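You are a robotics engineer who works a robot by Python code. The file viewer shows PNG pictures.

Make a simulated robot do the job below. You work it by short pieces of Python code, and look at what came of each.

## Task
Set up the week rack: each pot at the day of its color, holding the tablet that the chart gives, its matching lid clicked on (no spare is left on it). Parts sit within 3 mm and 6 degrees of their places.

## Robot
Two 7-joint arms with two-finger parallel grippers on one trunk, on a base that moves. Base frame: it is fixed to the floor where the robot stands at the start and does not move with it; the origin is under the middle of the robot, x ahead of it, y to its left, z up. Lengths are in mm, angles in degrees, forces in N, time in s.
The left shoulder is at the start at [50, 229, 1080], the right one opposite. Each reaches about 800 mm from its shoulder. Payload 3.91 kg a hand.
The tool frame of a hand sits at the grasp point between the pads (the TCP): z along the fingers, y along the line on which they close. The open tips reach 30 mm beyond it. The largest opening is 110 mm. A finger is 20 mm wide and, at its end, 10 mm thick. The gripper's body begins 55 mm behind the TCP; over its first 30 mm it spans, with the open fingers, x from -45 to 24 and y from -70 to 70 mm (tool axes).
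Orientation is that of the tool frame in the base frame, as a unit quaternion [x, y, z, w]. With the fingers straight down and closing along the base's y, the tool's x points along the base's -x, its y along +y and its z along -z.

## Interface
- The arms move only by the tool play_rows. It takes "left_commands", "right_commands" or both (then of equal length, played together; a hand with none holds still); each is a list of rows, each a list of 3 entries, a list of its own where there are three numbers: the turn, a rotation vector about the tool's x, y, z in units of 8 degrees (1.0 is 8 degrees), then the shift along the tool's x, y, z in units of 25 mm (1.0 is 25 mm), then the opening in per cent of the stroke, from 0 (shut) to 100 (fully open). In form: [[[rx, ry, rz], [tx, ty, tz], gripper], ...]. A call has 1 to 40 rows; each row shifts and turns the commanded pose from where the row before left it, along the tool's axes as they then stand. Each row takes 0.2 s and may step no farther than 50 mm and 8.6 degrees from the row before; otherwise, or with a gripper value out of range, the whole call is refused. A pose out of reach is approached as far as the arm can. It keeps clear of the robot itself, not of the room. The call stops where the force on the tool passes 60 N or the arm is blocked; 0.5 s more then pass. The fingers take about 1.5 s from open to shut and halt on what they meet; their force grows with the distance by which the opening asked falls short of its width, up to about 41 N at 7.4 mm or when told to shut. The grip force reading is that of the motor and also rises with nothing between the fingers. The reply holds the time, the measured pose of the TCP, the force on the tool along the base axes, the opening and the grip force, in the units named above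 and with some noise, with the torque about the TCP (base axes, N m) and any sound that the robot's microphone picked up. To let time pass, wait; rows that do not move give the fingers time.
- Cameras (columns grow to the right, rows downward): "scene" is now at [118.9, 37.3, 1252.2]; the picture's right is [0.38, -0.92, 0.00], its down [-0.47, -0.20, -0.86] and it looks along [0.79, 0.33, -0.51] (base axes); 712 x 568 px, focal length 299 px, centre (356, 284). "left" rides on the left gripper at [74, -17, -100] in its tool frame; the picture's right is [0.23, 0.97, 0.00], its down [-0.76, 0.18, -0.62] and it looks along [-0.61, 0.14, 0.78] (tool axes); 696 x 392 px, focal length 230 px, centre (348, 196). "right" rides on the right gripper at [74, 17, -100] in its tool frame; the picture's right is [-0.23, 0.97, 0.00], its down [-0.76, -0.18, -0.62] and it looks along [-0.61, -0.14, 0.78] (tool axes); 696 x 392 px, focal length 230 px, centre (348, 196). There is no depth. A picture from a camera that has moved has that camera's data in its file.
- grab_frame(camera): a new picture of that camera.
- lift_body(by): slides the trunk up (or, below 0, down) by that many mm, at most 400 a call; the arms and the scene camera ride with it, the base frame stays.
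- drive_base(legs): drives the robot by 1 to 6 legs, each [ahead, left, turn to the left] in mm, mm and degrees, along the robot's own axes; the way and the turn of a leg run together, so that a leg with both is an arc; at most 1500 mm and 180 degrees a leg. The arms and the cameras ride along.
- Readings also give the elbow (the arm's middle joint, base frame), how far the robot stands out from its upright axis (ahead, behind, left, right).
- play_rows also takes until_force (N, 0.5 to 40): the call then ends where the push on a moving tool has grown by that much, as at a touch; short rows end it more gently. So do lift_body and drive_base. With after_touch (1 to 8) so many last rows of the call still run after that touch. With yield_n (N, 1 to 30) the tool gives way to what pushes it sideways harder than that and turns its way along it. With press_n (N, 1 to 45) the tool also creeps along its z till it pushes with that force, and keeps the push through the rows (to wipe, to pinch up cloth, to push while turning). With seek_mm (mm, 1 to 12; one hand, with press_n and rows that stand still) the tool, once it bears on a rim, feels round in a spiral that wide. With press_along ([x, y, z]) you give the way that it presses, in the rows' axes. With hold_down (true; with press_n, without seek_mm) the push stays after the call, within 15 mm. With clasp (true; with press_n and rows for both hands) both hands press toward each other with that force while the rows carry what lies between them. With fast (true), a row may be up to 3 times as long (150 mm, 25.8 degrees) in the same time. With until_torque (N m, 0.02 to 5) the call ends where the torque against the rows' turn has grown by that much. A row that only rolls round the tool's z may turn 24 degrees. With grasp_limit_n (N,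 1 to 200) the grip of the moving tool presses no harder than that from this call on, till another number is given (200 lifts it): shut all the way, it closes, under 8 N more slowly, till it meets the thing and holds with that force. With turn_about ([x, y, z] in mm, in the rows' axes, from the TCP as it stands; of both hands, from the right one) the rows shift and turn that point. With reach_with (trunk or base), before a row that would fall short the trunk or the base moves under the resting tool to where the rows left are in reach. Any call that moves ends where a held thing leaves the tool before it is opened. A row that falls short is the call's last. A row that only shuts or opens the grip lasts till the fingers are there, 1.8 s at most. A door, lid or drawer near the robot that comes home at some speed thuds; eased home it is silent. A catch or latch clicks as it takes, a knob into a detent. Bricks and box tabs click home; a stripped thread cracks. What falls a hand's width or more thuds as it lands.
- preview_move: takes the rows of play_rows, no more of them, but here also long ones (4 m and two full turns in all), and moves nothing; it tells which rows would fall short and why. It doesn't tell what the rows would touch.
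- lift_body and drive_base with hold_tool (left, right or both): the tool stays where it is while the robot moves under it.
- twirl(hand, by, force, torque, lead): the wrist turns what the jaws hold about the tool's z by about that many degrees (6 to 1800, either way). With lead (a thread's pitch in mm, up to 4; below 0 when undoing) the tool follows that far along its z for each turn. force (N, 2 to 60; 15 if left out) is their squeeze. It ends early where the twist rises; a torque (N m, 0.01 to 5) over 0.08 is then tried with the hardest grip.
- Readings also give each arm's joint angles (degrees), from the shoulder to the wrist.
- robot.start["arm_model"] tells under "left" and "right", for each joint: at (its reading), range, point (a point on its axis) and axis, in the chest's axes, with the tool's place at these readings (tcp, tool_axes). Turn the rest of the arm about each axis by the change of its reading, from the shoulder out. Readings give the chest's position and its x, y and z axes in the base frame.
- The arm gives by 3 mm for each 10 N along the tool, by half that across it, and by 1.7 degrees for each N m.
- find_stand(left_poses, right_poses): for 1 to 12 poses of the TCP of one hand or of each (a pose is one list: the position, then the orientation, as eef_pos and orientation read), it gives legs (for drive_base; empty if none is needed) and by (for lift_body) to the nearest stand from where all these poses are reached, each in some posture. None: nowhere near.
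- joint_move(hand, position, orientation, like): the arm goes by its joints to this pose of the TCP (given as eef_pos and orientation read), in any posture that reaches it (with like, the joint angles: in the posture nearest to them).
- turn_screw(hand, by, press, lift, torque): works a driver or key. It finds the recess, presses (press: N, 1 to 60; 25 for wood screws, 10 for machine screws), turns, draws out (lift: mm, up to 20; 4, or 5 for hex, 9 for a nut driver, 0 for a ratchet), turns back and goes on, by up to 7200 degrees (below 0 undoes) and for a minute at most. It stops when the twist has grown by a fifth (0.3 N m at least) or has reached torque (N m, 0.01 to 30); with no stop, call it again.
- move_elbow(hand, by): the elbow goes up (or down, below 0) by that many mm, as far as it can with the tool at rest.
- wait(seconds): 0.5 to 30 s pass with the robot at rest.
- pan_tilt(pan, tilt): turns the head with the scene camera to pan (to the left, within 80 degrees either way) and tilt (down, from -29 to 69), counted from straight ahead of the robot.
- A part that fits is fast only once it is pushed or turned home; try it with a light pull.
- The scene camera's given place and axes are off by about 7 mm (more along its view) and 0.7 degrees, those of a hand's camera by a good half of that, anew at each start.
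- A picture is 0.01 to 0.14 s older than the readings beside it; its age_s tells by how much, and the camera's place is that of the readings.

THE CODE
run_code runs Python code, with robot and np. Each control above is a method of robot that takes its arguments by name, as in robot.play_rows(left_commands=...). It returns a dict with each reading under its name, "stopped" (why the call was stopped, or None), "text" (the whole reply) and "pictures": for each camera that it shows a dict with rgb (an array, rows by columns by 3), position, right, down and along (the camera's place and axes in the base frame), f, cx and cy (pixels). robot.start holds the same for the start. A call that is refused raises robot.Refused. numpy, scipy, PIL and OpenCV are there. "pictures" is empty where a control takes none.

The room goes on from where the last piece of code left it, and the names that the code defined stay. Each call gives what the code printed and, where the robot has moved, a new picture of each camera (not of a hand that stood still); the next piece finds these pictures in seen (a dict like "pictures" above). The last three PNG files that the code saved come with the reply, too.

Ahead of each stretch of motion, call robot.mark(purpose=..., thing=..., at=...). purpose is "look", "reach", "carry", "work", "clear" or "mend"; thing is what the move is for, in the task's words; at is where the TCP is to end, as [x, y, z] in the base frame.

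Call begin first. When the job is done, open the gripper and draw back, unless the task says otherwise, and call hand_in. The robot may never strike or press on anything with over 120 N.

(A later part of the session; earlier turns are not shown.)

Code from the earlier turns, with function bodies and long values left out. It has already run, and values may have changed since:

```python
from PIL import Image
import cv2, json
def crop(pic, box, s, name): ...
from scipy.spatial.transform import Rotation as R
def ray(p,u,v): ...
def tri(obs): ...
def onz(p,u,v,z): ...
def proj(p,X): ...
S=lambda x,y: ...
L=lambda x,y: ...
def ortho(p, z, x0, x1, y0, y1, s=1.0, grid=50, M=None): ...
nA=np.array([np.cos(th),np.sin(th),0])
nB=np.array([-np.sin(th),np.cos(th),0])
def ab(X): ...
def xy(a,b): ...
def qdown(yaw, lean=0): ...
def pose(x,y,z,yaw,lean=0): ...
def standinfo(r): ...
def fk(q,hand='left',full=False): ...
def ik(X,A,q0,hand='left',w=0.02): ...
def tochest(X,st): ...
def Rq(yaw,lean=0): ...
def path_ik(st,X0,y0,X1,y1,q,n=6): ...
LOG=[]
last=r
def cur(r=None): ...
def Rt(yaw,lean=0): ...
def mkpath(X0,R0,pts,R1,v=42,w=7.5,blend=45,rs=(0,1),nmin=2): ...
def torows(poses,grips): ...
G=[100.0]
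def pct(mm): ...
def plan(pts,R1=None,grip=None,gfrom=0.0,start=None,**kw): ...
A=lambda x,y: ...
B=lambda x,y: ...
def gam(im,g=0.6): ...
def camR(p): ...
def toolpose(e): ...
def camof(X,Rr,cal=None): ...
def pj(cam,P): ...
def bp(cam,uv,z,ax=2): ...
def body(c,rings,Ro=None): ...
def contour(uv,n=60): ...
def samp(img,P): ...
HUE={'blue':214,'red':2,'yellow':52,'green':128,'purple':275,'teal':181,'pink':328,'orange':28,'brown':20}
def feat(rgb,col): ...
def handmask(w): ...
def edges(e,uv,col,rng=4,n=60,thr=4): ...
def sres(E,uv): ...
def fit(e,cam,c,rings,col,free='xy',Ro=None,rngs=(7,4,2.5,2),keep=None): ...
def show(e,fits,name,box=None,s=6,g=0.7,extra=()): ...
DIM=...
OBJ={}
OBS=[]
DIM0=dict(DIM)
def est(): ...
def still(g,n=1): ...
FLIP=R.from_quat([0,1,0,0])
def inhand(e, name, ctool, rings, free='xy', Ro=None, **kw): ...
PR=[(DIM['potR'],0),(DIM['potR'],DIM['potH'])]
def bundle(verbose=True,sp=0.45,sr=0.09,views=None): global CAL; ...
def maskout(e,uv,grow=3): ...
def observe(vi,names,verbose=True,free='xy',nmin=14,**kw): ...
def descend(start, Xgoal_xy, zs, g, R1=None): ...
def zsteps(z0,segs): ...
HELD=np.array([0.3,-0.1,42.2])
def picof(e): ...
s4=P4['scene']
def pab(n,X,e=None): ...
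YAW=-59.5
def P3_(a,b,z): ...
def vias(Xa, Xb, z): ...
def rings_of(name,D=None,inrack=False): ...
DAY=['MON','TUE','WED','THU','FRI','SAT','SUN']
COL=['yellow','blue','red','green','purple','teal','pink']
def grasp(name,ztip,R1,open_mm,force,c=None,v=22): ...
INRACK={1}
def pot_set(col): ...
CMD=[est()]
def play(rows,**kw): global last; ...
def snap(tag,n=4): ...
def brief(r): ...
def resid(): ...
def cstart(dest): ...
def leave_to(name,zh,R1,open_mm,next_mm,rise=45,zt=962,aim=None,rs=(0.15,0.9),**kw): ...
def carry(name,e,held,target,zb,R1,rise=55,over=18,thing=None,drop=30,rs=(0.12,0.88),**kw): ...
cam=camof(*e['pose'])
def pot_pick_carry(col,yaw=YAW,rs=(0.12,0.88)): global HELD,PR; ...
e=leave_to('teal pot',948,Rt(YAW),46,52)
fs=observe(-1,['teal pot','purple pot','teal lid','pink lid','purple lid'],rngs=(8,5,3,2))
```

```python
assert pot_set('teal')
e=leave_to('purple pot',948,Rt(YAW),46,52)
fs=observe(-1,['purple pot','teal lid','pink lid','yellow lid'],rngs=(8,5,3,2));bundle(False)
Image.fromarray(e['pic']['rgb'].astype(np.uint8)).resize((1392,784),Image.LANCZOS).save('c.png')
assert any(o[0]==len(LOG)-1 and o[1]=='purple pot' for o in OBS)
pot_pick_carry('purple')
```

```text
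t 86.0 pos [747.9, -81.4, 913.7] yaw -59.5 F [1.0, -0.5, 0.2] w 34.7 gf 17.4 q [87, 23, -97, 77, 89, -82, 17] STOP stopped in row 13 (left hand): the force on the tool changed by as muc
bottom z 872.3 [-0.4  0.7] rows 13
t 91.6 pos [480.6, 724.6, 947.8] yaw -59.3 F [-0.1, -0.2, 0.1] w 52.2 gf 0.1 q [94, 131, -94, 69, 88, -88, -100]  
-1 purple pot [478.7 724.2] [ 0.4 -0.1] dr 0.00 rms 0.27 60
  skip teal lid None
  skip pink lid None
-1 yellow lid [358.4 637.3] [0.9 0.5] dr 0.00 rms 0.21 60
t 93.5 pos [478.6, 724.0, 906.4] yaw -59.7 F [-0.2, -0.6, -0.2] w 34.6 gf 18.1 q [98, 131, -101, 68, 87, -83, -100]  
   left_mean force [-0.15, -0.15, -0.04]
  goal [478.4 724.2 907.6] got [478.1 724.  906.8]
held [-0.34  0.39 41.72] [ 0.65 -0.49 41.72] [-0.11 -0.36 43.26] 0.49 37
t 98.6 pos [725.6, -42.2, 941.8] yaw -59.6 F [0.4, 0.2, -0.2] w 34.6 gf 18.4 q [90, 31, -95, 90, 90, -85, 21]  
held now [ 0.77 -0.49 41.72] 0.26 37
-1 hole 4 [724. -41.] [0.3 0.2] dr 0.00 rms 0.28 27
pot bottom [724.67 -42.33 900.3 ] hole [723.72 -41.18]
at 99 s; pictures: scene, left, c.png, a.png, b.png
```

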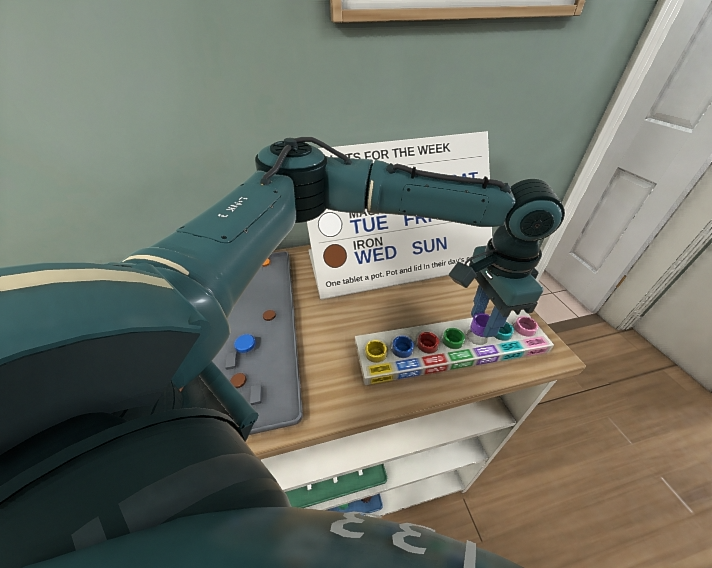

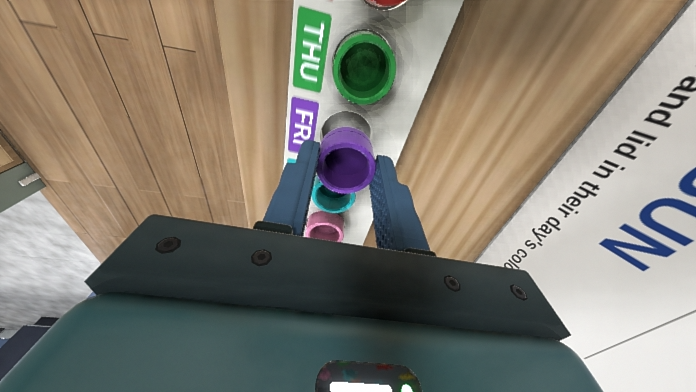

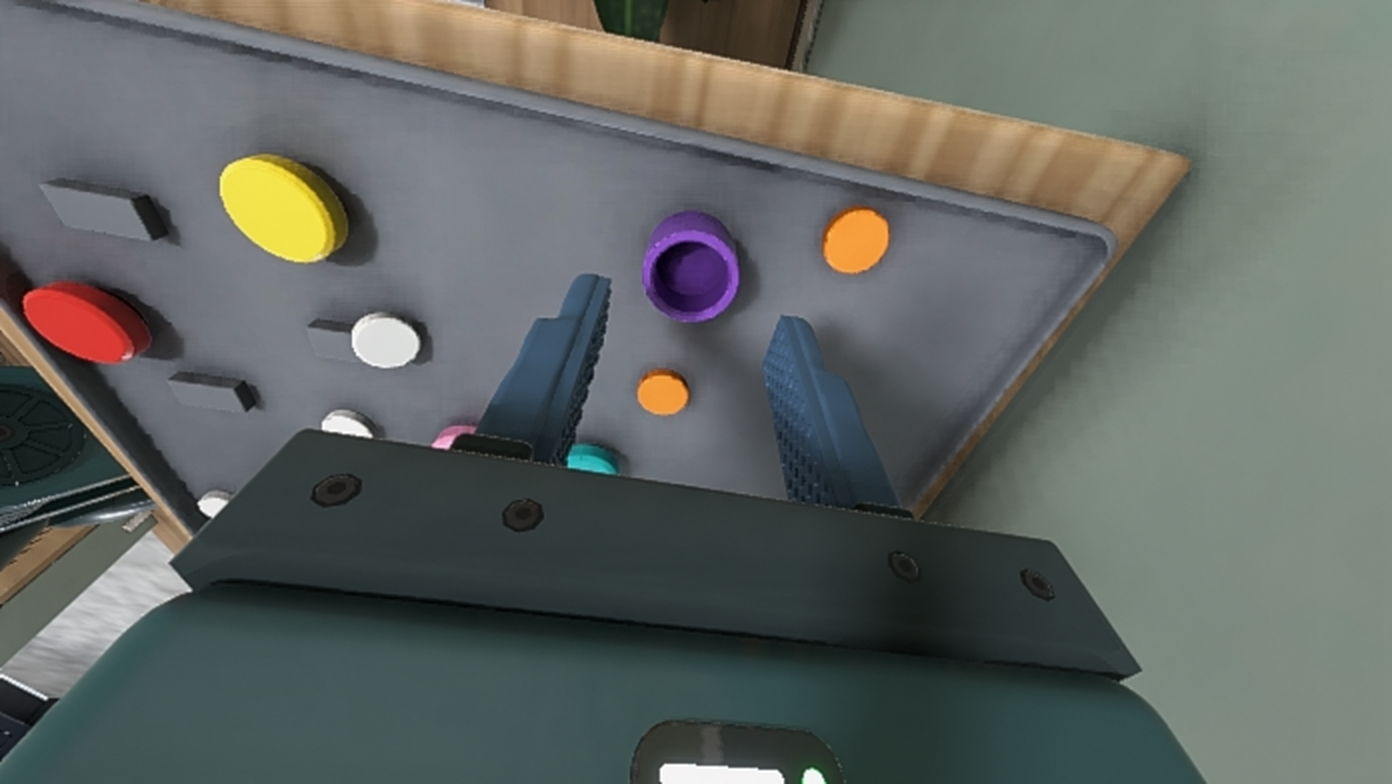

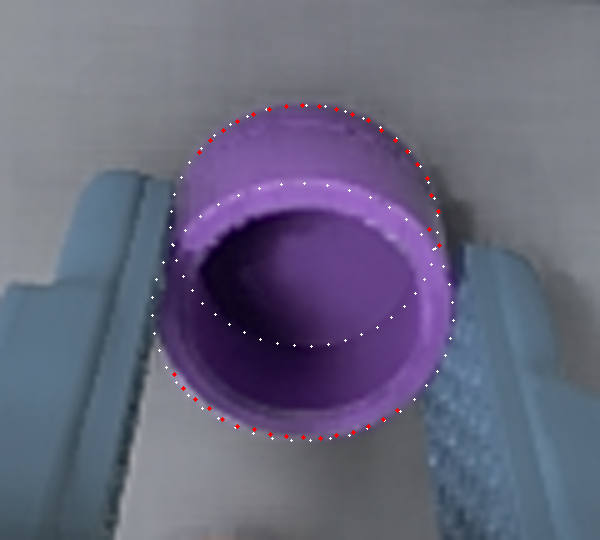

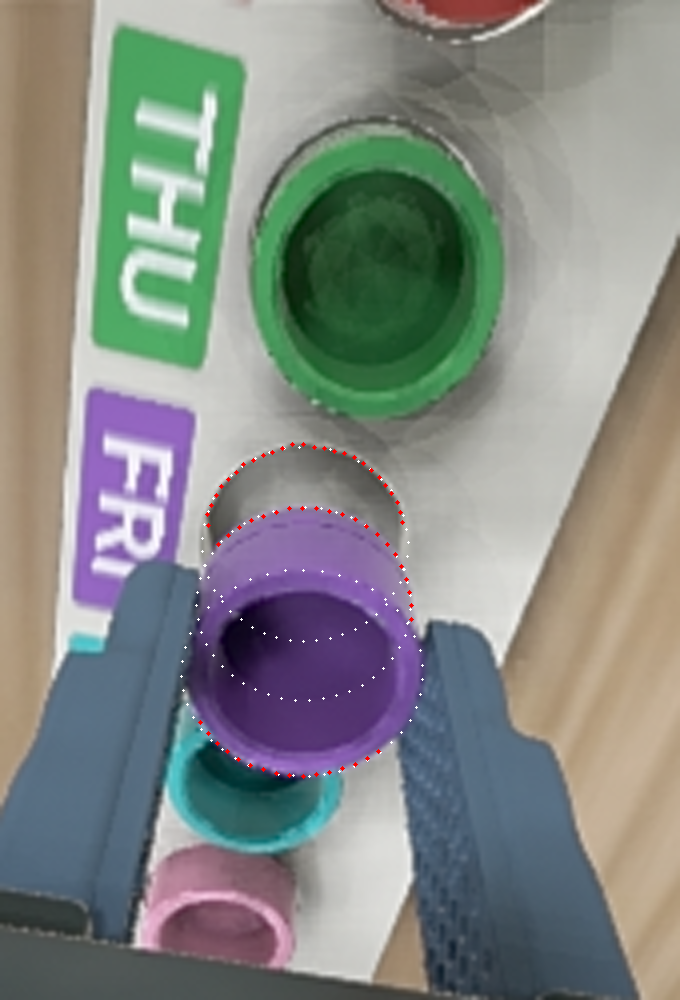

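```python
assert pot_set('purple')
T={e['tag']:i for i,e in enumerate(LOG)}
e=LOG[T['hover purple pot']];cam=camof(*e['pose'])
print('wall',[ab(bp(cam,(u/2,v/2),0)).round() for u,v in ((785,66),(803,2))],[ab(bp(cam,(u/2,v/2),80)).round() for u,v in ((808,70),(826,2))],'table corner',ab(bp(cam,(595,80),863)).round())
def tile(items,name,s=8,half=(32,30)):
    ims=[]
    for vi,X in items:
        e=LOG[vi];cam=camof(*(e.get('pose') or toolpose(e)));u=pj(cam,X).round().astype(int)
        im=np.pad(gam(np.asarray(e['pic']['rgb'],float),.6),((60,60),(60,60),(0,0)))[u[1]+60-half[1]:u[1]+60+half[1],u[0]+60-half[0]:u[0]+60+half[0]]
        ims.append(cv2.resize(im.astype(np.uint8),None,fx=s,fy=s,interpolation=cv2.INTER_CUBIC))
    while len(ims)%3: ims.append(ims[0]*0)
    Image.fromarray(np.vstack([np.hstack(ims[i:i+3]) for i in range(0,len(ims),3)])).save(name)
o=lambda n,z=869:np.r_[OBJ[n],z]
tile([(T['grip blue pot'],o('brown tab 3')),(T['grip teal pot'],o('orange tab 1')),(T['grip purple pot'],o('orange tab 2')),(T['grip teal pot'],o('white tab 2')),(T['grip pink pot'],o('brown tab 1')),(T['grip yellow pot'],o('orange tab 2'))],'a.png',7)
tile([(T['grip red pot'],o('green lid')),(T['grip purple pot'],o('yellow lid')),(T['grip yellow pot'],o('purple lid')),(T['grip teal pot'],o('pink lid')),(T['grip green pot'],o('blue lid')),(T['grip pink pot'],o('purple lid'))],'b.png',5,(48,44))
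```

```text
t 101.5 pos [724.2, -41.6, 913.6] yaw -59.7 F [0.8, 0.0, 0.9] w 34.6 gf 17.8 q [88, 31, -97, 89, 88, -82, 21] STOP stopped in row 12 (left hand): the force on the tool changed by as muc
bottom z 872.5 [-0.4  0.8] rows 13
wall [array([947., 406.]), array([949., 499.])] [array([975., 411.]), array([972., 501.])] table corner [958. 432.]
Traceback (most recent call last):
  File "code37", line 16, in <module>
    tile([(T['grip red pot'],o('green lid')),(T['grip purple pot'],o('yellow lid')),(T['grip yellow pot'],o('purple lid')),(T['grip teal pot'],o('pink lid')),(T['grip green pot'],o('blue lid')),(T['grip pink pot'],o('purple lid'))],'b.png',5,(48,44))
    ~~~~^^^^^^^^^^^^^^^^^^^^^^^^^^^^^^^^^^^^^^^^^^^^^^^^^^^^^^^^^^^^^^^^^^^^^^^^^^^^^^^^^^^^^^^^^^^^^^^^^^^^^^^^^^^^^^^^^^^^^^^^^^^^^^^^^^^^^^^^^^^^^^^^^^^^^^^^^^^^^^^^^^^^^^^^^^^^^^^^^^^^^^^^^^^^^^^^^^^^^^^^^^^^^^^^^^^^^^^^^^^^^^^^^^^^^^^^^^^^^^^^^^
  File "code37", line 11, in tile
    ims.append(cv2.resize(im.astype(np.uint8),None,fx=s,fy=s,interpolation=cv2.INTER_CUBIC))
               ~~~~~~~~~~^^^^^^^^^^^^^^^^^^^^^^^^^^^^^^^^^^^^^^^^^^^^^^^^^^^^^^^^^^^^^^^^^^
cv2.error: OpenCV(4.12.0) /io/opencv/modules/imgproc/src/resize.cpp:4208: error: (-215:Assertion failed) !ssize.empty() in function 'resize'
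at 101 s; pictures: scene, left, c.png, a.png
```

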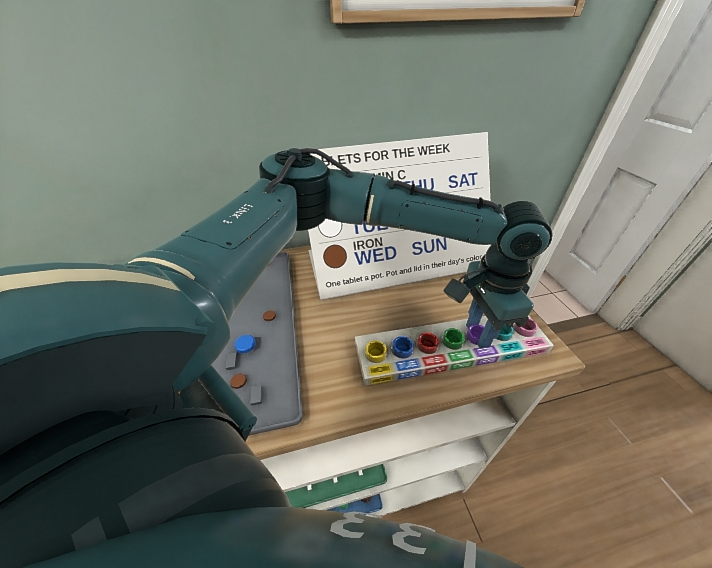

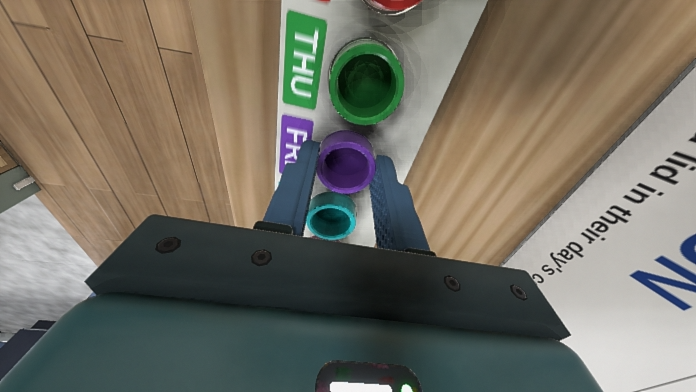

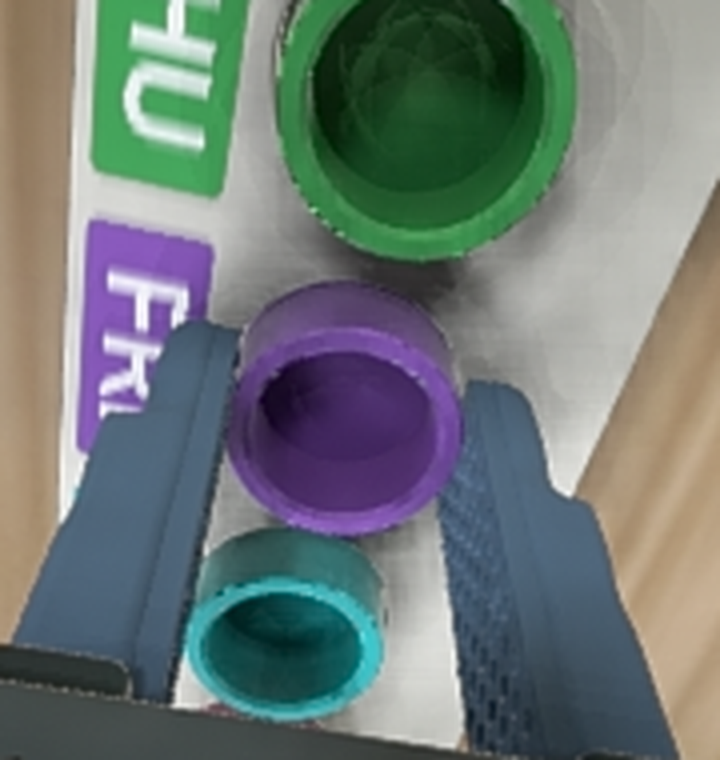

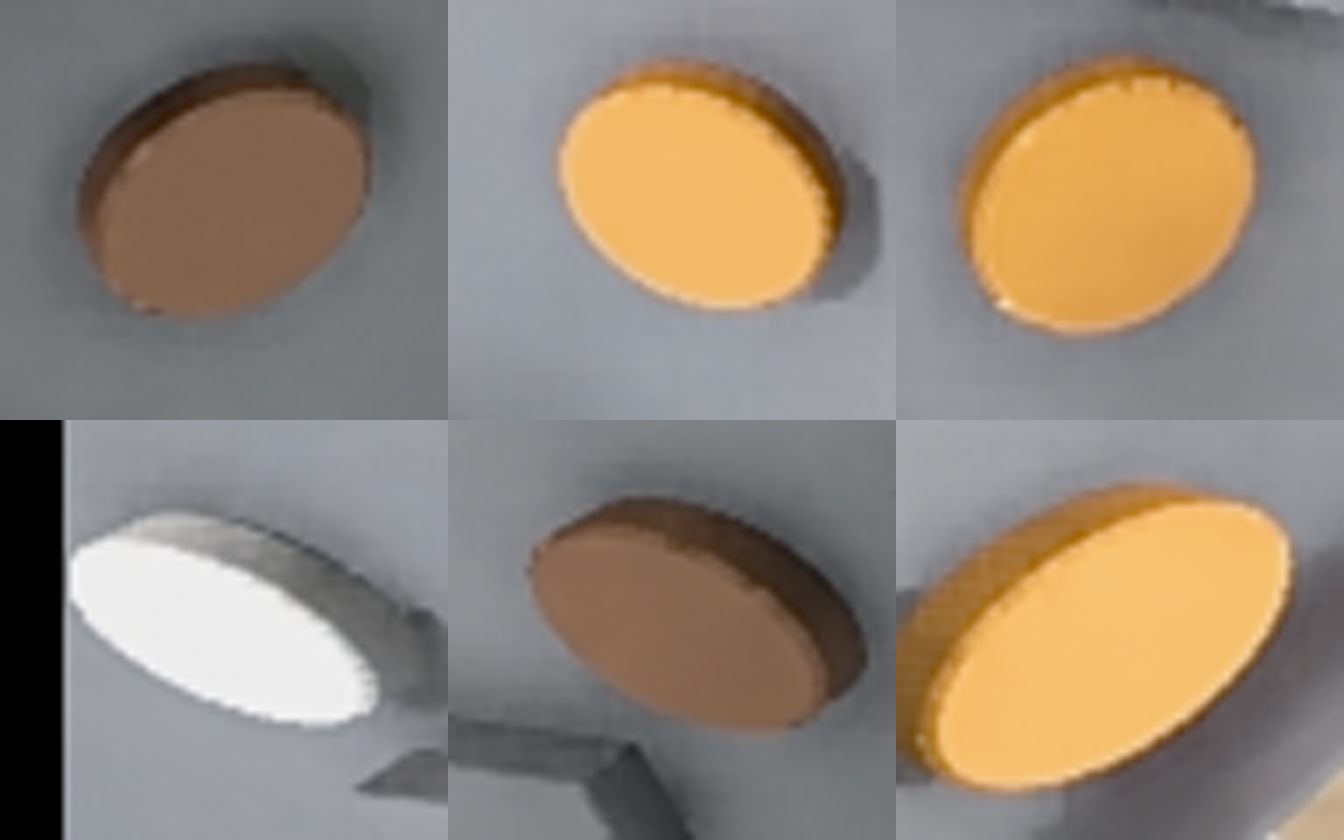

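```python
_feat=feat
def feat(rgb,col):
    x=np.asarray(rgb,float)
    if col=='white': return x.min(2)
    if col=='hole': return -x.mean(2)
    if col=='lum': return x.mean(2)
    if col=='dark': return -60*np.log(x.mean(2)+5)
    h=np.radians(HUE[col]);al=x[...,0]-.5*(x[...,1]+x[...,2]);be=.866*(x[...,1]-x[...,2]);c=al*np.cos(h)+be*np.sin(h)
    if col in('brown','orange'): return 100*c/(x.mean(2)+15)
    return c
def pose_of(e): return e.get('pose') or toolpose(e)
for tag,n in [('grip blue pot','brown tab 3'),('grip teal pot','orange tab 1'),('grip purple pot','orange tab 2'),('grip pink pot','brown tab 1'),('grip yellow pot','orange tab 2'),('hover teal pot','orange tab 1'),('hover pink pot','orange tab 3'),('hover red pot','brown tab 2'),('hover teal pot','white tab 2'),('hover teal pot','white tab 1')]:
    e=LOG[T[tag]];cam=camof(*pose_of(e));out=[]
    for H in (4,5,6):
        rg=[(12,DIM['z0']+H)] if 'white' in n else [(12,DIM['z0']),(12,DIM['z0']+H)]
        f=fit(e,cam,OBJ[n],rg,n.split()[0],'xyr',rngs=(5,3,2))
        out.append(None if f is None else (f['c'][:2].round(1).tolist(),round(12+float(f['dr']),2),round(f['rms'],2)))
    print(tag,n,out)
# pot mouth: radial profile on the rim plane
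for tag,j in (('set purple pot',3),('set red pot',1)):
    e=LOG[T[tag]];cam=camof(*pose_of(e))
    f=fit(e,cam,OBJ['hole %d'%j],[(DIM['potR'],894)],COL[j],'xy',rngs=(4,2))
    rs_=np.arange(11,20,.5);print(f['c'].round(1),OBJ['hole %d'%j].round(1),dict(zip(rs_.tolist(),[round(float(np.median(samp(e['pic']['rgb'].mean(2),pj(cam,body(f['c'],[(r_,894)])))))) for r_ in rs_])))
tile([(T['grip red pot'],o('green lid')),(T['grip purple pot'],o('yellow lid')),(T['grip yellow pot'],o('purple lid')),(T['grip teal pot'],o('pink lid')),(T['hover green pot'],o('blue lid')),(T['hover purple pot'],o('red lid'))],'b.png',5,(48,44))
```

```text
grip blue pot brown tab 3 [([653.0, 354.5], 12.53, 0.15), ([652.5, 354.5], 12.25, 0.18), ([652.0, 354.5], 11.91, 0.32)]
grip teal pot orange tab 1 [([516.3, 663.8], 12.78, 0.18), ([516.2, 664.3], 12.47, 0.22), ([516.2, 664.7], 12.14, 0.27)]
grip purple pot orange tab 2 [([519.1, 774.0], 12.74, 0.29), ([518.7, 774.0], 12.52, 0.16), ([518.3, 774.0], 12.26, 0.21)]
grip pink pot brown tab 1 [([510.5, 324.3], 12.7, 0.61), ([510.7, 325.0], 12.21, 0.24), ([510.9, 325.7], 11.82, 0.19)]
grip yellow pot orange tab 2 [([521.9, 775.6], 13.8, 0.65), ([521.7, 774.8], 13.06, 0.6), ([521.8, 774.0], 12.51, 0.37)]
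hover teal pot orange tab 1 [([515.9, 663.4], 12.75, 0.1), ([515.8, 663.7], 12.46, 0.14), ([515.7, 664.1], 12.15, 0.22)]
hover pink pot orange tab 3 [([802.8, 459.7], 13.54, 0.33), ([802.0, 460.0], 13.17, 0.25), ([801.3, 460.5], 12.63, 0.33)]
hover red pot brown tab 2 [([459.1, 399.4], 12.58, 0.42), ([459.3, 400.2], 12.18, 0.13), ([459.6, 400.8], 11.76, 0.19)]
hover teal pot white tab 2 [([412.2, 528.0], 12.69, 0.21), ([412.8, 529.4], 12.62, 0.21), ([413.4, 530.8], 12.54, 0.21)]
hover teal pot white tab 1 [([378.6, 405.1], 13.02, 0.23), ([379.4, 407.2], 12.95, 0.23), ([380.2, 409.3], 12.87, 0.23)]
[699.8  -0.6   0. ] [699.9  -0.7] {11.0: 19, 11.5: 20, 12.0: 23, 12.5: 25, 13.0: 27, 13.5: 32, 14.0: 58, 14.5: 73, 15.0: 70, 15.5: 71, 16.0: 69, 16.5: 69, 17.0: 72, 17.5: 77, 18.0: 100, 18.5: 102, 19.0: 99, 19.5: 98}
[652.7  79.9   0. ] [652.4  80.4] {11.0: 24, 11.5: 25, 12.0: 27, 12.5: 29, 13.0: 32, 13.5: 37, 14.0: 50, 14.5: 65, 15.0: 67, 15.5: 66, 16.0: 65, 16.5: 65, 17.0: 64, 17.5: 67, 18.0: 81, 18.5: 91, 19.0: 86, 19.5: 84}
at 101 s; pictures: b.png
```

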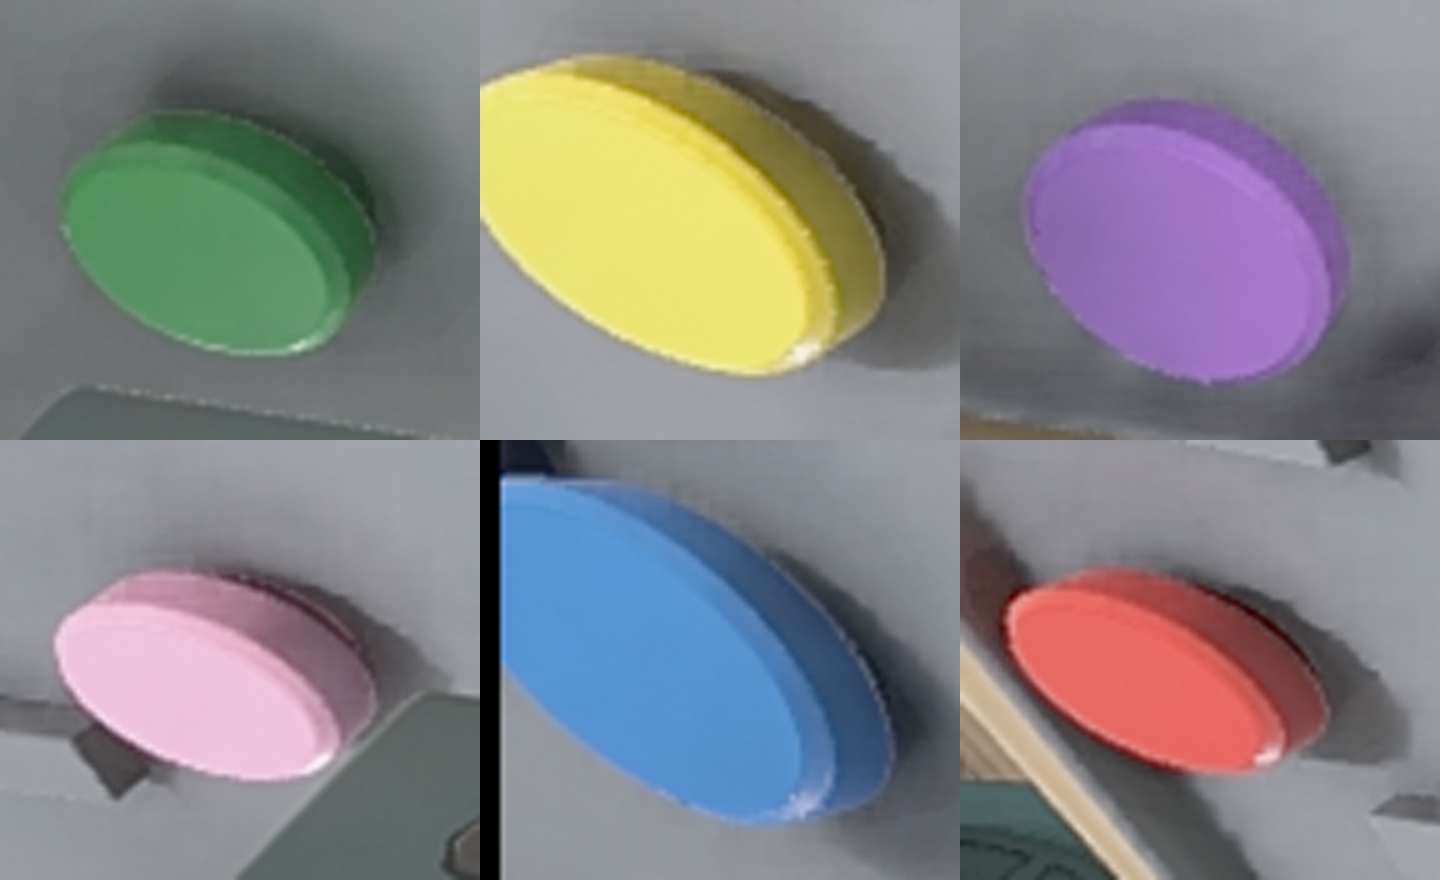

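```python
DIM.update(tabH=5.2,brownR=12.3,orangeR=12.45,whiteR=12.6)
OBJ.update({'brown tab 3':np.array([652.5,354.5]),'orange tab 1':np.array([516.,664.]),'orange tab 2':np.array([519.,774.]),'brown tab 1':np.array([510.7,325.]),'orange tab 3':np.array([802.,460.]),'brown tab 2':np.array([459.3,400.2]),'white tab 2':np.array([412.8,529.4]),'white tab 1':np.array([379.5,407.])})
M=np.eye(4);M[:3,0]=nA;M[:3,1]=nB
def mosaic(tags,z,box,s):
    acc=None
    for t in tags:
        e=LOG[T[t]];e['pose']=pose_of(e);p=picof(e);m=1-handmask(e['w'])
        im=ortho(dict(p,rgb=np.clip(e['pic']['rgb'],0,255)),z,*box,s,0,M).astype(float);w=ortho(dict(p,rgb=np.dstack([m*255]*3)),z,*box,s,0,M)[...,0]>250
        a_=box[1]-(np.arange(im.shape[0])+.5)/s;b_=box[3]-(np.arange(im.shape[1])+.5)/s;ca=ab(p['position'])
        d=np.hypot(a_[:,None]-ca[0],b_[None,:]-ca[1])/(p['position'][2]-z)+0.002*(p['position'][2]-z);d[~w]=1e9
        if acc is None: acc,D=im,d
        else: k=d<D;acc[k]=im[k];D=np.minimum(D,d)
    acc=gam(acc,.7).astype(np.uint8)
    for a in range(500,1000,50): r_=int((box[1]-a)*s);cv2.line(acc,(0,r_),(acc.shape[1],r_),(255,255,0),1);cv2.putText(acc,str(a),(2,r_-3),0,.45,(255,255,0),1)
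    for b in range(-100,450,50): c_=int((box[3]-b)*s);cv2.line(acc,(c_,0),(c_,acc.shape[0]),(255,255,0),1);cv2.putText(acc,str(b),(c_+2,14),0,.45,(255,255,0),1)
    return acc
Image.fromarray(mosaic(['start','hover blue pot','hover green pot','hover pink pot','hover red pot','hover yellow pot','hover teal pot','hover purple pot'],871,(480,1000,-130,440),2.2)).save('a.png')
for n in OBJ:
    if 'tab' in n or 'lid' in n: print(n,ab(OBJ[n]).round())
print(last['chest position'],last['trunk travel left (down, up)'])
```

```text
red lid [542. 282.]
yellow lid [641. 351.]
pink lid [693. 231.]
teal lid [756. 230.]
blue lid [675.  -4.]
white tab 1 [538. 144.]
white tab 2 [631. 230.]
white tab 3 [664. 301.]
brown tab 1 [605.   5.]
brown tab 2 [602.  96.]
brown tab 3 [741. -45.]
orange tab 1 [789. 290.]
orange tab 2 [850. 381.]
green lid [713. 117.]
purple lid [917. 148.]
orange tab 3 [924. -35.]
[213.9, 23.3, 1160.6] [-381.0, 122.0]
at 101 s; pictures: a.png
```

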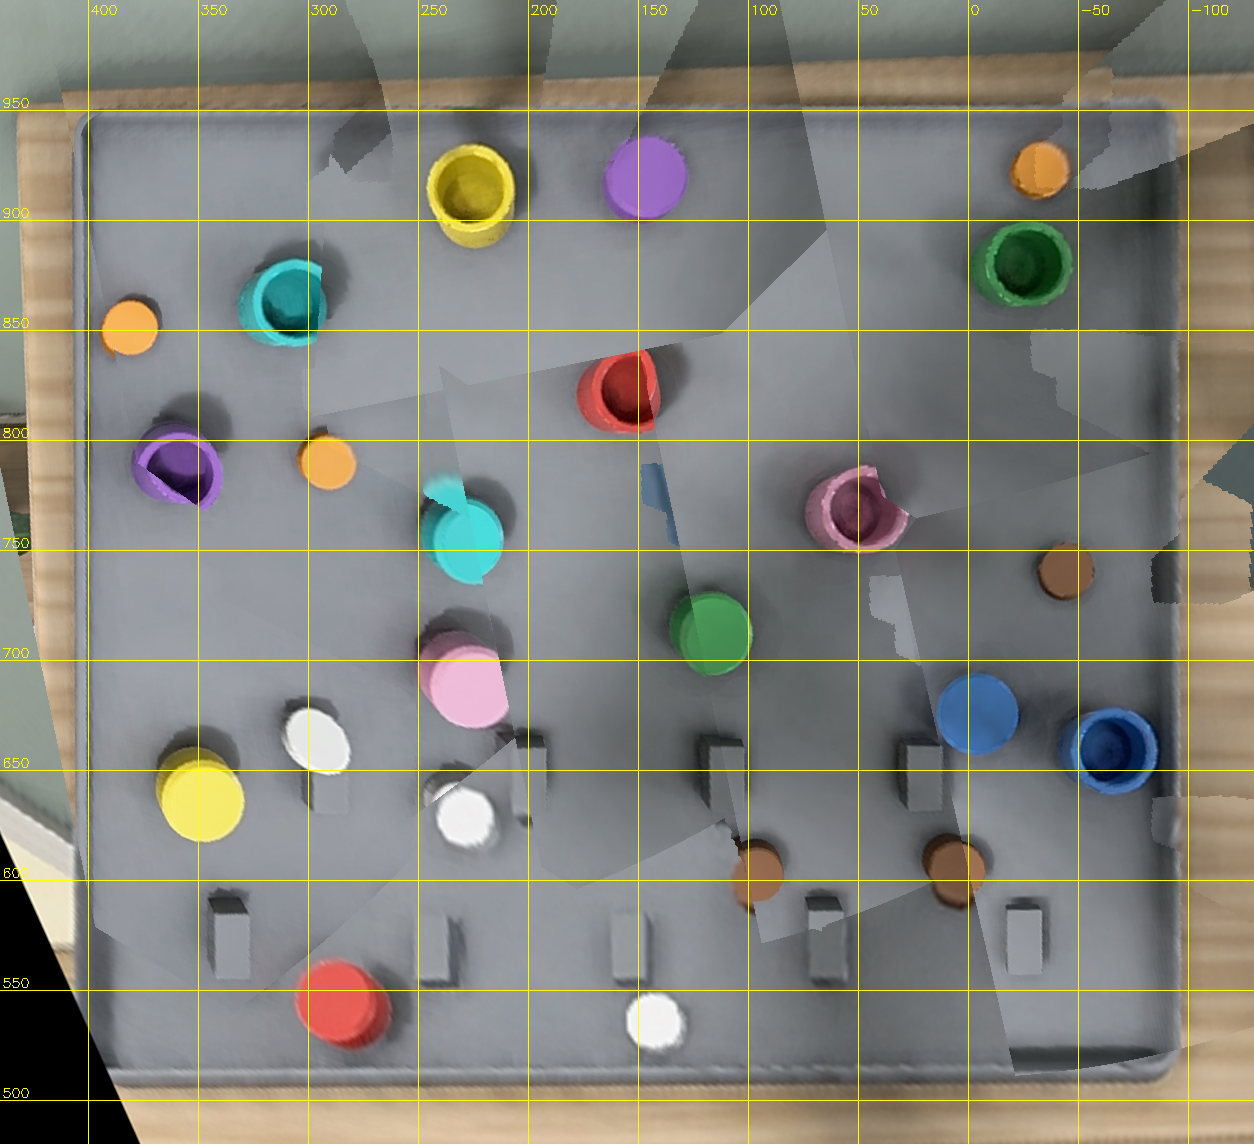

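```python
def rings_of(name,D=None):
    D=D or DIM;col,kind=name.split()[:2]
    if kind=='rim': return [(D['potR'],D['seat']+D['potH'])]
    if kind=='mouth': return [(D['mouthR'],D['seat']+D['potH'])]
    if kind=='pot': return [(D['potR'],D['z0']),(D['potR'],D['z0']+D['potH'])]
    if kind=='lid': return [(D['lidR'],D['z0']+D['lidz0']),(D['lidR'],D['z0']+D['lidH'])]
    if kind=='tab': return [(D[col+'R'],D['z0']+D['tabH'])] if col=='white' else [(D[col+'R'],D['z0']),(D[col+'R'],D['z0']+D['tabH'])]
    if col=='hole': return [(D['holeR'],D['rackz'])]
DIM['mouthR']=DIM0['mouthR']=13.9
for j,c in enumerate(COL): OBJ[c+' rim']=OBJ['hole %d'%j].copy();OBJ[c+' mouth']=OBJ['hole %d'%j].copy()
def basemask(e,held=None):
    e['mask']=handmask(e['w'])
    if held is not None: maskout(e,held)
def obs_pots(vi,js,verbose=True):
    vi%=len(LOG);e=LOG[vi];cam=camof(*pose_of(e));fs=[]
    for j in js:
        c=COL[j];n=c+' rim';zt=DIM['seat']+DIM['potH']
        d=pj(cam,np.r_[OBJ[n],zt])-pj(cam,np.r_[OBJ[n],880])
        f=fit(e,cam,OBJ[n],rings_of(n),c,'xy',rngs=(3,2),keep=lambda E:(E[:,2:]@d)>-.3)
        g=fit(e,cam,OBJ[n],rings_of(c+' mouth'),'dark','xy',rngs=(3,2))
        for ff,nn in ((f,n),(g,c+' mouth')):
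            if ff is None or ff['n']<14 or ff['rms']>.6: continue
            OBS[:]=[o for o in OBS if not(o[0]==vi and o[1]==nn)];OBS.append((vi,nn,ff['E']));fs.append(ff)
            if verbose: print(' ',e['tag'],nn,(ff['c'][:2]-OBJ['hole %d'%j]).round(1),round(ff['rms'],2),ff['n'])
    return fs
order=['blue','green','pink','red','yellow','teal','purple'];cam00=camof(np.zeros(3),R.identity())
for k,c in enumerate(order):
    for t in ('carry %s pot'%c,'set %s pot'%c):
        if t not in T: continue
        e=LOG[T[t]];f=inhand(e,c+' pot',[0,0,42],PR);maskout(e,f['uv']);i=COL.index(c)
        js=[COL.index(d) for d in order[:k] if -1<=COL.index(d)-i<=(1 if t[0]=='s' else 2)]
        fs=obs_pots(T[t],js)
        if t=='set purple pot': show(e,fs,'a.png',(290,20,420,250),5)
bundle()
for j,c in enumerate(COL): print(c,(OBJ[c+' rim']-OBJ['hole %d'%j]).round(2),(OBJ[c+' mouth']-OBJ['hole %d'%j]).round(2))
```

```text
Traceback (most recent call last):
  File "code40", line 31, in <module>
    e=LOG[T[t]];f=inhand(e,c+' pot',[0,0,42],PR);maskout(e,f['uv']);i=COL.index(c)
                                                           ~^^^^^^
TypeError: 'NoneType' object is not subscriptable
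at 101 s; pictures: none, as the robot has not moved
```

```python
for k,c in enumerate(order):
    for t in ('carry %s pot'%c,'set %s pot'%c):
        if t not in T: continue
        e=LOG[T[t]];basemask(e,pj(cam00,body([0,0,42],[(18.8,0),(18.8,22)],FLIP)));i=COL.index(c)
        js=[COL.index(d) for d in order[:k] if -1<=COL.index(d)-i<=(1 if t[0]=='s' else 2)]
        fs=obs_pots(T[t],js)
        if t=='set purple pot': show(e,fs,'a.png',(290,20,420,250),5)
bundle()
for j,c in enumerate(COL): print(c,(OBJ[c+' rim']-OBJ['hole %d'%j]).round(2),(OBJ[c+' mouth']-OBJ['hole %d'%j]).round(2))
```

```text
carry red pot blue rim [ 0.3 -0.3] 0.2 31
  carry red pot blue mouth [ 0.4 -0.2] 0.2 58
  carry red pot green rim [0.  0.3] 0.2 29
  carry red pot green mouth [0.2 0. ] 0.38 37
  set red pot blue rim [ 0.3 -0.4] 0.17 25
  set red pot blue mouth [ 0.2 -0.3] 0.23 60
  set red pot green mouth [-0.1  0.2] 0.27 35
  carry yellow pot blue rim [ 0.4 -0.4] 0.15 26
  carry yellow pot blue mouth [ 1.  -0.9] 0.49 38
  carry yellow pot red mouth [-1.3  1.1] 0.14 14
  set yellow pot blue mouth [-0.1 -0.2] 0.25 36
  carry teal pot pink rim [ 0.4 -0.1] 0.21 26
  carry teal pot pink mouth [ 0.2 -0.1] 0.4 36
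  set teal pot pink mouth [0.2 0.7] 0.22 37
  carry purple pot green rim [ 0.  -0.1] 0.29 31
  carry purple pot green mouth [ 0.3 -0.2] 0.22 60
  carry purple pot pink mouth [-0.3  1.3] 0.14 18
  carry purple pot teal rim [-1.1  1.3] 0.3 25
  carry purple pot teal mouth [-0.4  0.3] 0.51 33
  set purple pot green rim [-0.3  0.1] 0.24 28
  set purple pot green mouth [-0.1  0.1] 0.2 60
  set purple pot teal mouth [-1.5  1.7] 0.27 39
CAL [-1.64  2.09  2.99  0.05  0.08  0.14] sd [0.28 0.24 0.51 0.05 0.06 0.04] it 5
{'z0': 865.06, 'potH': 22.06, 'potR': 17.82, 'lidz0': 4.26, 'lidH': 12.27, 'lidR': 17.81, 'tabH': 5.0, 'brownR': 12.0, 'whiteR': 13.0, 'orangeR': 12.5, 'rackz': 879.72, 'holeR': 18.85, 'seat': 871.5, 'mouthR': 13.97}
pose d [[-0.32, -0.04, 0.54, -0.01, 0.01, 0.0], [0.19, -0.18, 0.37, -0.01, -0.01, -0.01]]
yellow [ 0.04 -0.02] [ 0.04 -0.02]
blue [ 0.55 -0.5 ] [ 0.49 -0.4 ]
red [ 0.02 -0.02] [-1.19  0.92]
green [ 0.23 -0.22] [ 0.31 -0.22]
purple [-0.   -0.02] [-0.   -0.02]
teal [-0.56  0.66] [-0.76  0.77]
pink [ 0.57 -0.29] [0.26 0.18]
at 101 s; pictures: a.png
```

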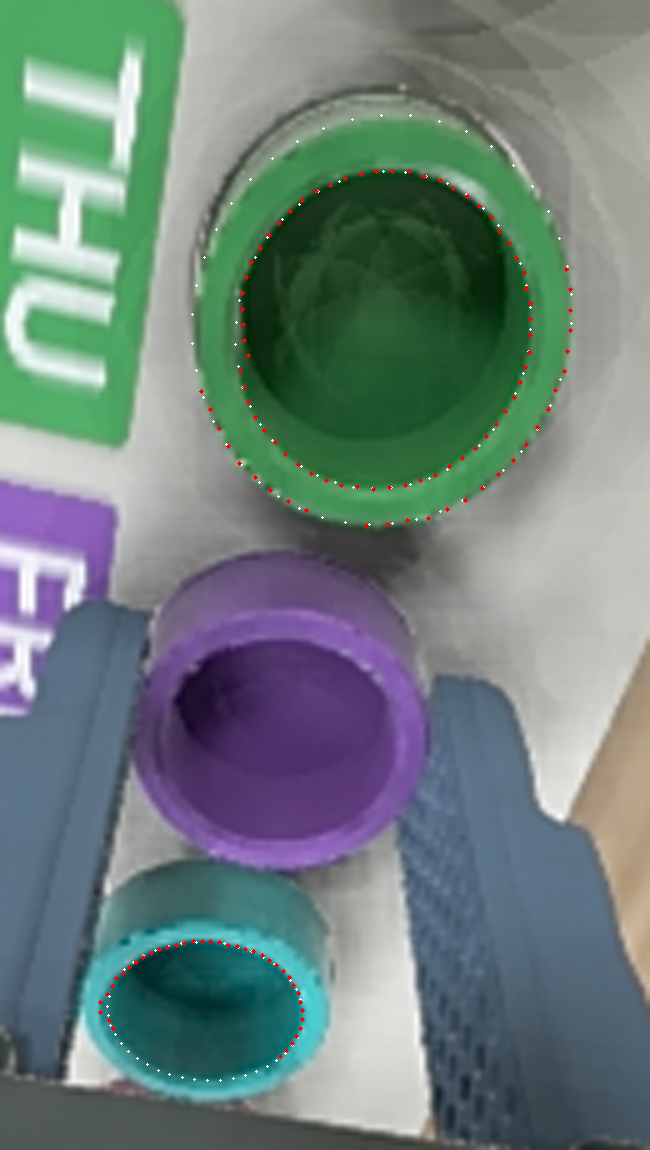

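```python
for D in (DIM,DIM0): D.update(tabH=5.2,brownR=12.3,orangeR=12.45,whiteR=12.6)
def see_tab(name,lids=()):
    e=LOG[-1]
    if lids: observe(-1,lids,verbose=False,rngs=(4,2));bundle(False)
    cam=camof(*pose_of(e));f=fit(e,cam,OBJ[name],rings_of(name),name.split()[0],'xyr',rngs=(6,4,2))
    print(name,f['c'][:2].round(1),(f['c'][:2]-OBJ[name]).round(1),'dr %.2f rms %.2f'%(f['dr'],f['rms']),f['n'])
    assert f['n']>25 and abs(f['dr'])<1 and f['rms']<.7
    OBJ[name]=f['c'][:2].copy();return f
e=leave_to('brown tab 3',930,Rt(YAW),46,38)
f=see_tab('brown tab 3',['blue lid']);show(e,[f],'a.png')
e=grasp('brown tab 3',DIM['z0']+2.3,Rt(YAW),36,12,v=16)
crop(dict(rgb=gam(e['pic']['rgb'],.7)),(290,110,410,220),9,'b.png')
```

```text
t 105.1 pos [654.2, 355.2, 930.3] yaw -59.6 F [0.0, -0.9, -0.6] w 37.9 gf 0.1 q [89, 104, -97, 120, 86, -83, -22]  
brown tab 3 [652.9 354.9] [0.4 0.4] dr -0.04 rms 0.26 60
t 107.9 pos [652.6, 354.5, 896.4] yaw -59.6 F [-0.4, -0.4, 0.6] w 24.1 gf 11.7 q [86, 103, -100, 119, 84, -77, -21]  
   left_mean force [0.25, -0.02, 0.15]
  goal [652.9 354.9 897.3] got [652.5 355.1 897.2]
at 108 s; pictures: scene, left, a.png, b.png
```

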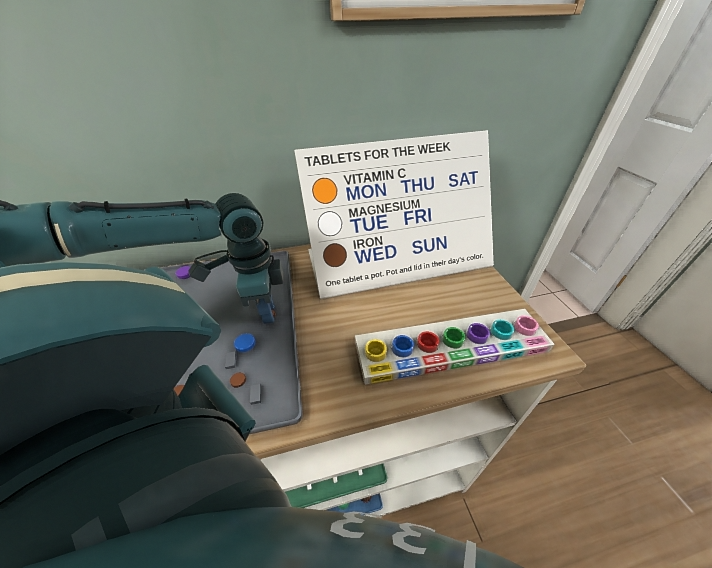

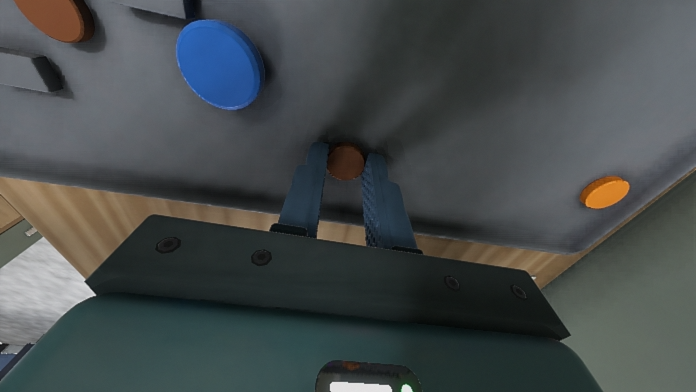

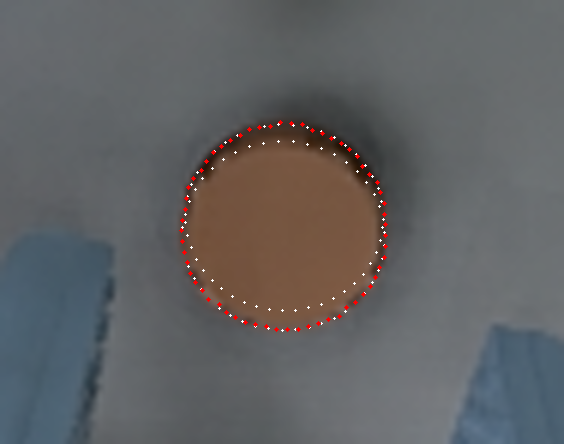

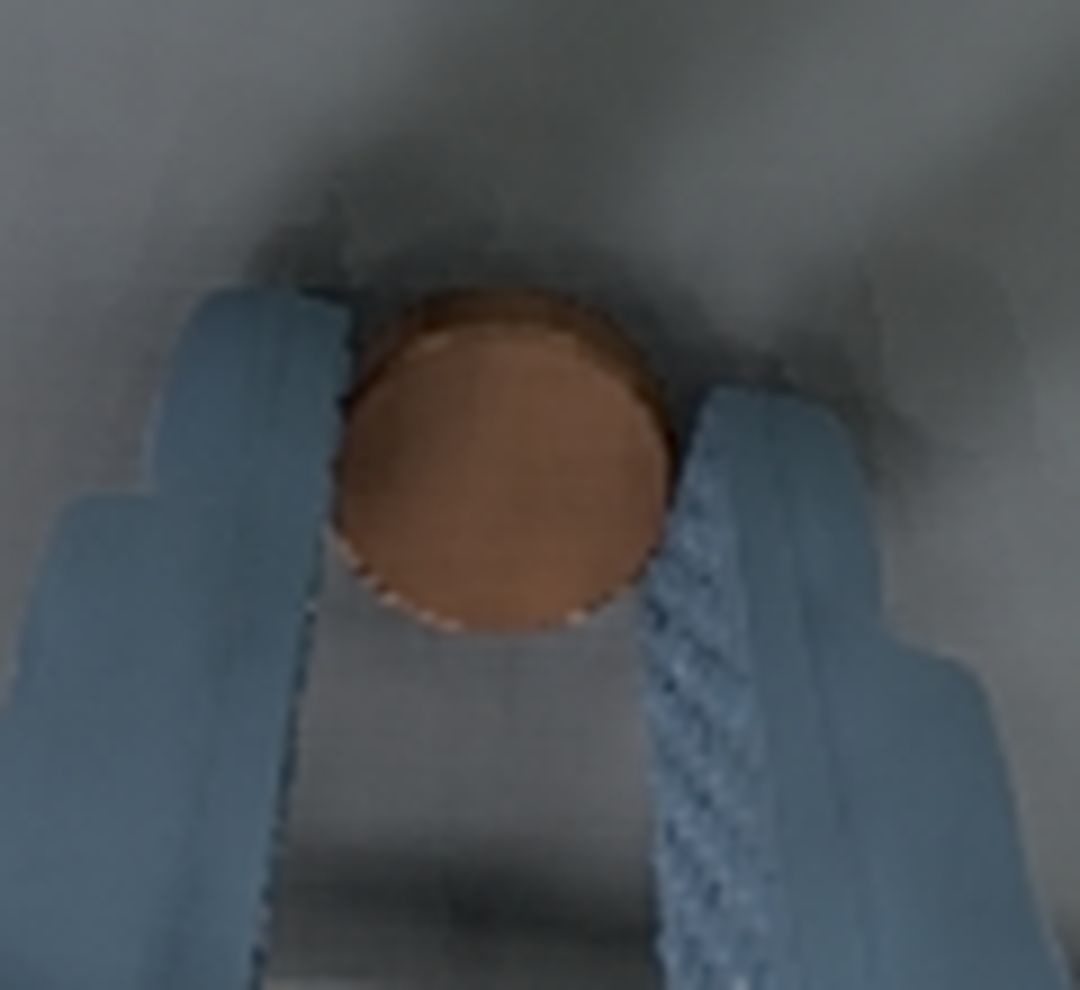

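```python
def tab_rings(name):
    c=name.split()[0];r=DIM[c+'R']
    return [(r,DIM['tabH'])] if c=='white' else [(r,0),(r,DIM['tabH'])]
RO=[FLIP]
def tab_carry(name,j,lean=0,lids=(),rs=(0.12,0.88),**kw):
    global HELD
    e=LOG[-1]
    if lids: observe(-1,lids,verbose=False,rngs=(4,2));bundle(False)
    X,Rr=pose_of(e);ct=Rr.inv().apply(np.r_[OBJ[name],DIM['z0']]-X);RO[0]=Rt(0,lean).inv()
    f=inhand(e,name,ct,tab_rings(name),Ro=RO[0],rngs=(4,2));print('held',ct.round(2),f['c'].round(2),round(f['rms'],2),f['n']);HELD=f['c']
    assert 22<e['w']<27
    zt=DIM['seat']+DIM['potH']
    e=carry(name,e,HELD,OBJ[COL[j]+' mouth'],zt+20,Rt(YAW,lean),rise=50,over=14,thing=name.split()[0]+' tablet for '+DAY[j],drop=21,rs=rs,**kw)
    return tab_check(name,j)
def tab_check(name,j):
    global HELD
    e=LOG[-1];basemask(e)
    f=inhand(e,name,HELD,tab_rings(name),Ro=RO[0],rngs=(3,2));print('held now',f and (f['c'].round(2),round(f['rms'],2),f['n']))
    maskout(e,pj(cam00_(),body(HELD,[(12.8,0),(12.8,5.2)],RO[0])),2)
    fs=obs_pots(-1,[k for k in (j-1,j,j+1) if 0<=k<7 and k not in LIDDED]);bundle(False)
    X,Rr=est();print('tablet bottom',(X+Rr.apply(HELD)).round(2),'mouth',OBJ[COL[j]+' mouth'].round(2),'rim',OBJ[COL[j]+' rim'].round(2))
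    show(e,fs+([f] if f else []),'b.png',(290,20,420,250),5);return e
cam00_=lambda:camof(np.zeros(3),R.identity())
LIDDED=set()
e=tab_carry('brown tab 3',6,lids=['blue lid'])
```

```text
held [ 0.06  0.42 32.58] [ 0.5  -0.5  32.58] 0.23 35
t 111.6 pos [773.8, -123.2, 946.1] yaw -59.6 F [-0.3, -0.3, 0.2] w 24.1 gf 11.1 q [89, 13, -94, 61, 91, -86, 10]  
held now (array([ 0.45, -0.63, 32.58]), 0.25, 35)
  carry brown tab 3 teal rim [-1.   0.6] 0.2 31
  carry brown tab 3 teal mouth [-1.   0.7] 0.19 60
  carry brown tab 3 pink mouth [-0.1  0.4] 0.45 32
tablet bottom [ 772.52 -123.01  914.32] mouth [ 771.55 -121.96] rim [ 771.88 -122.48]
at 112 s; pictures: scene, left, b.png
```

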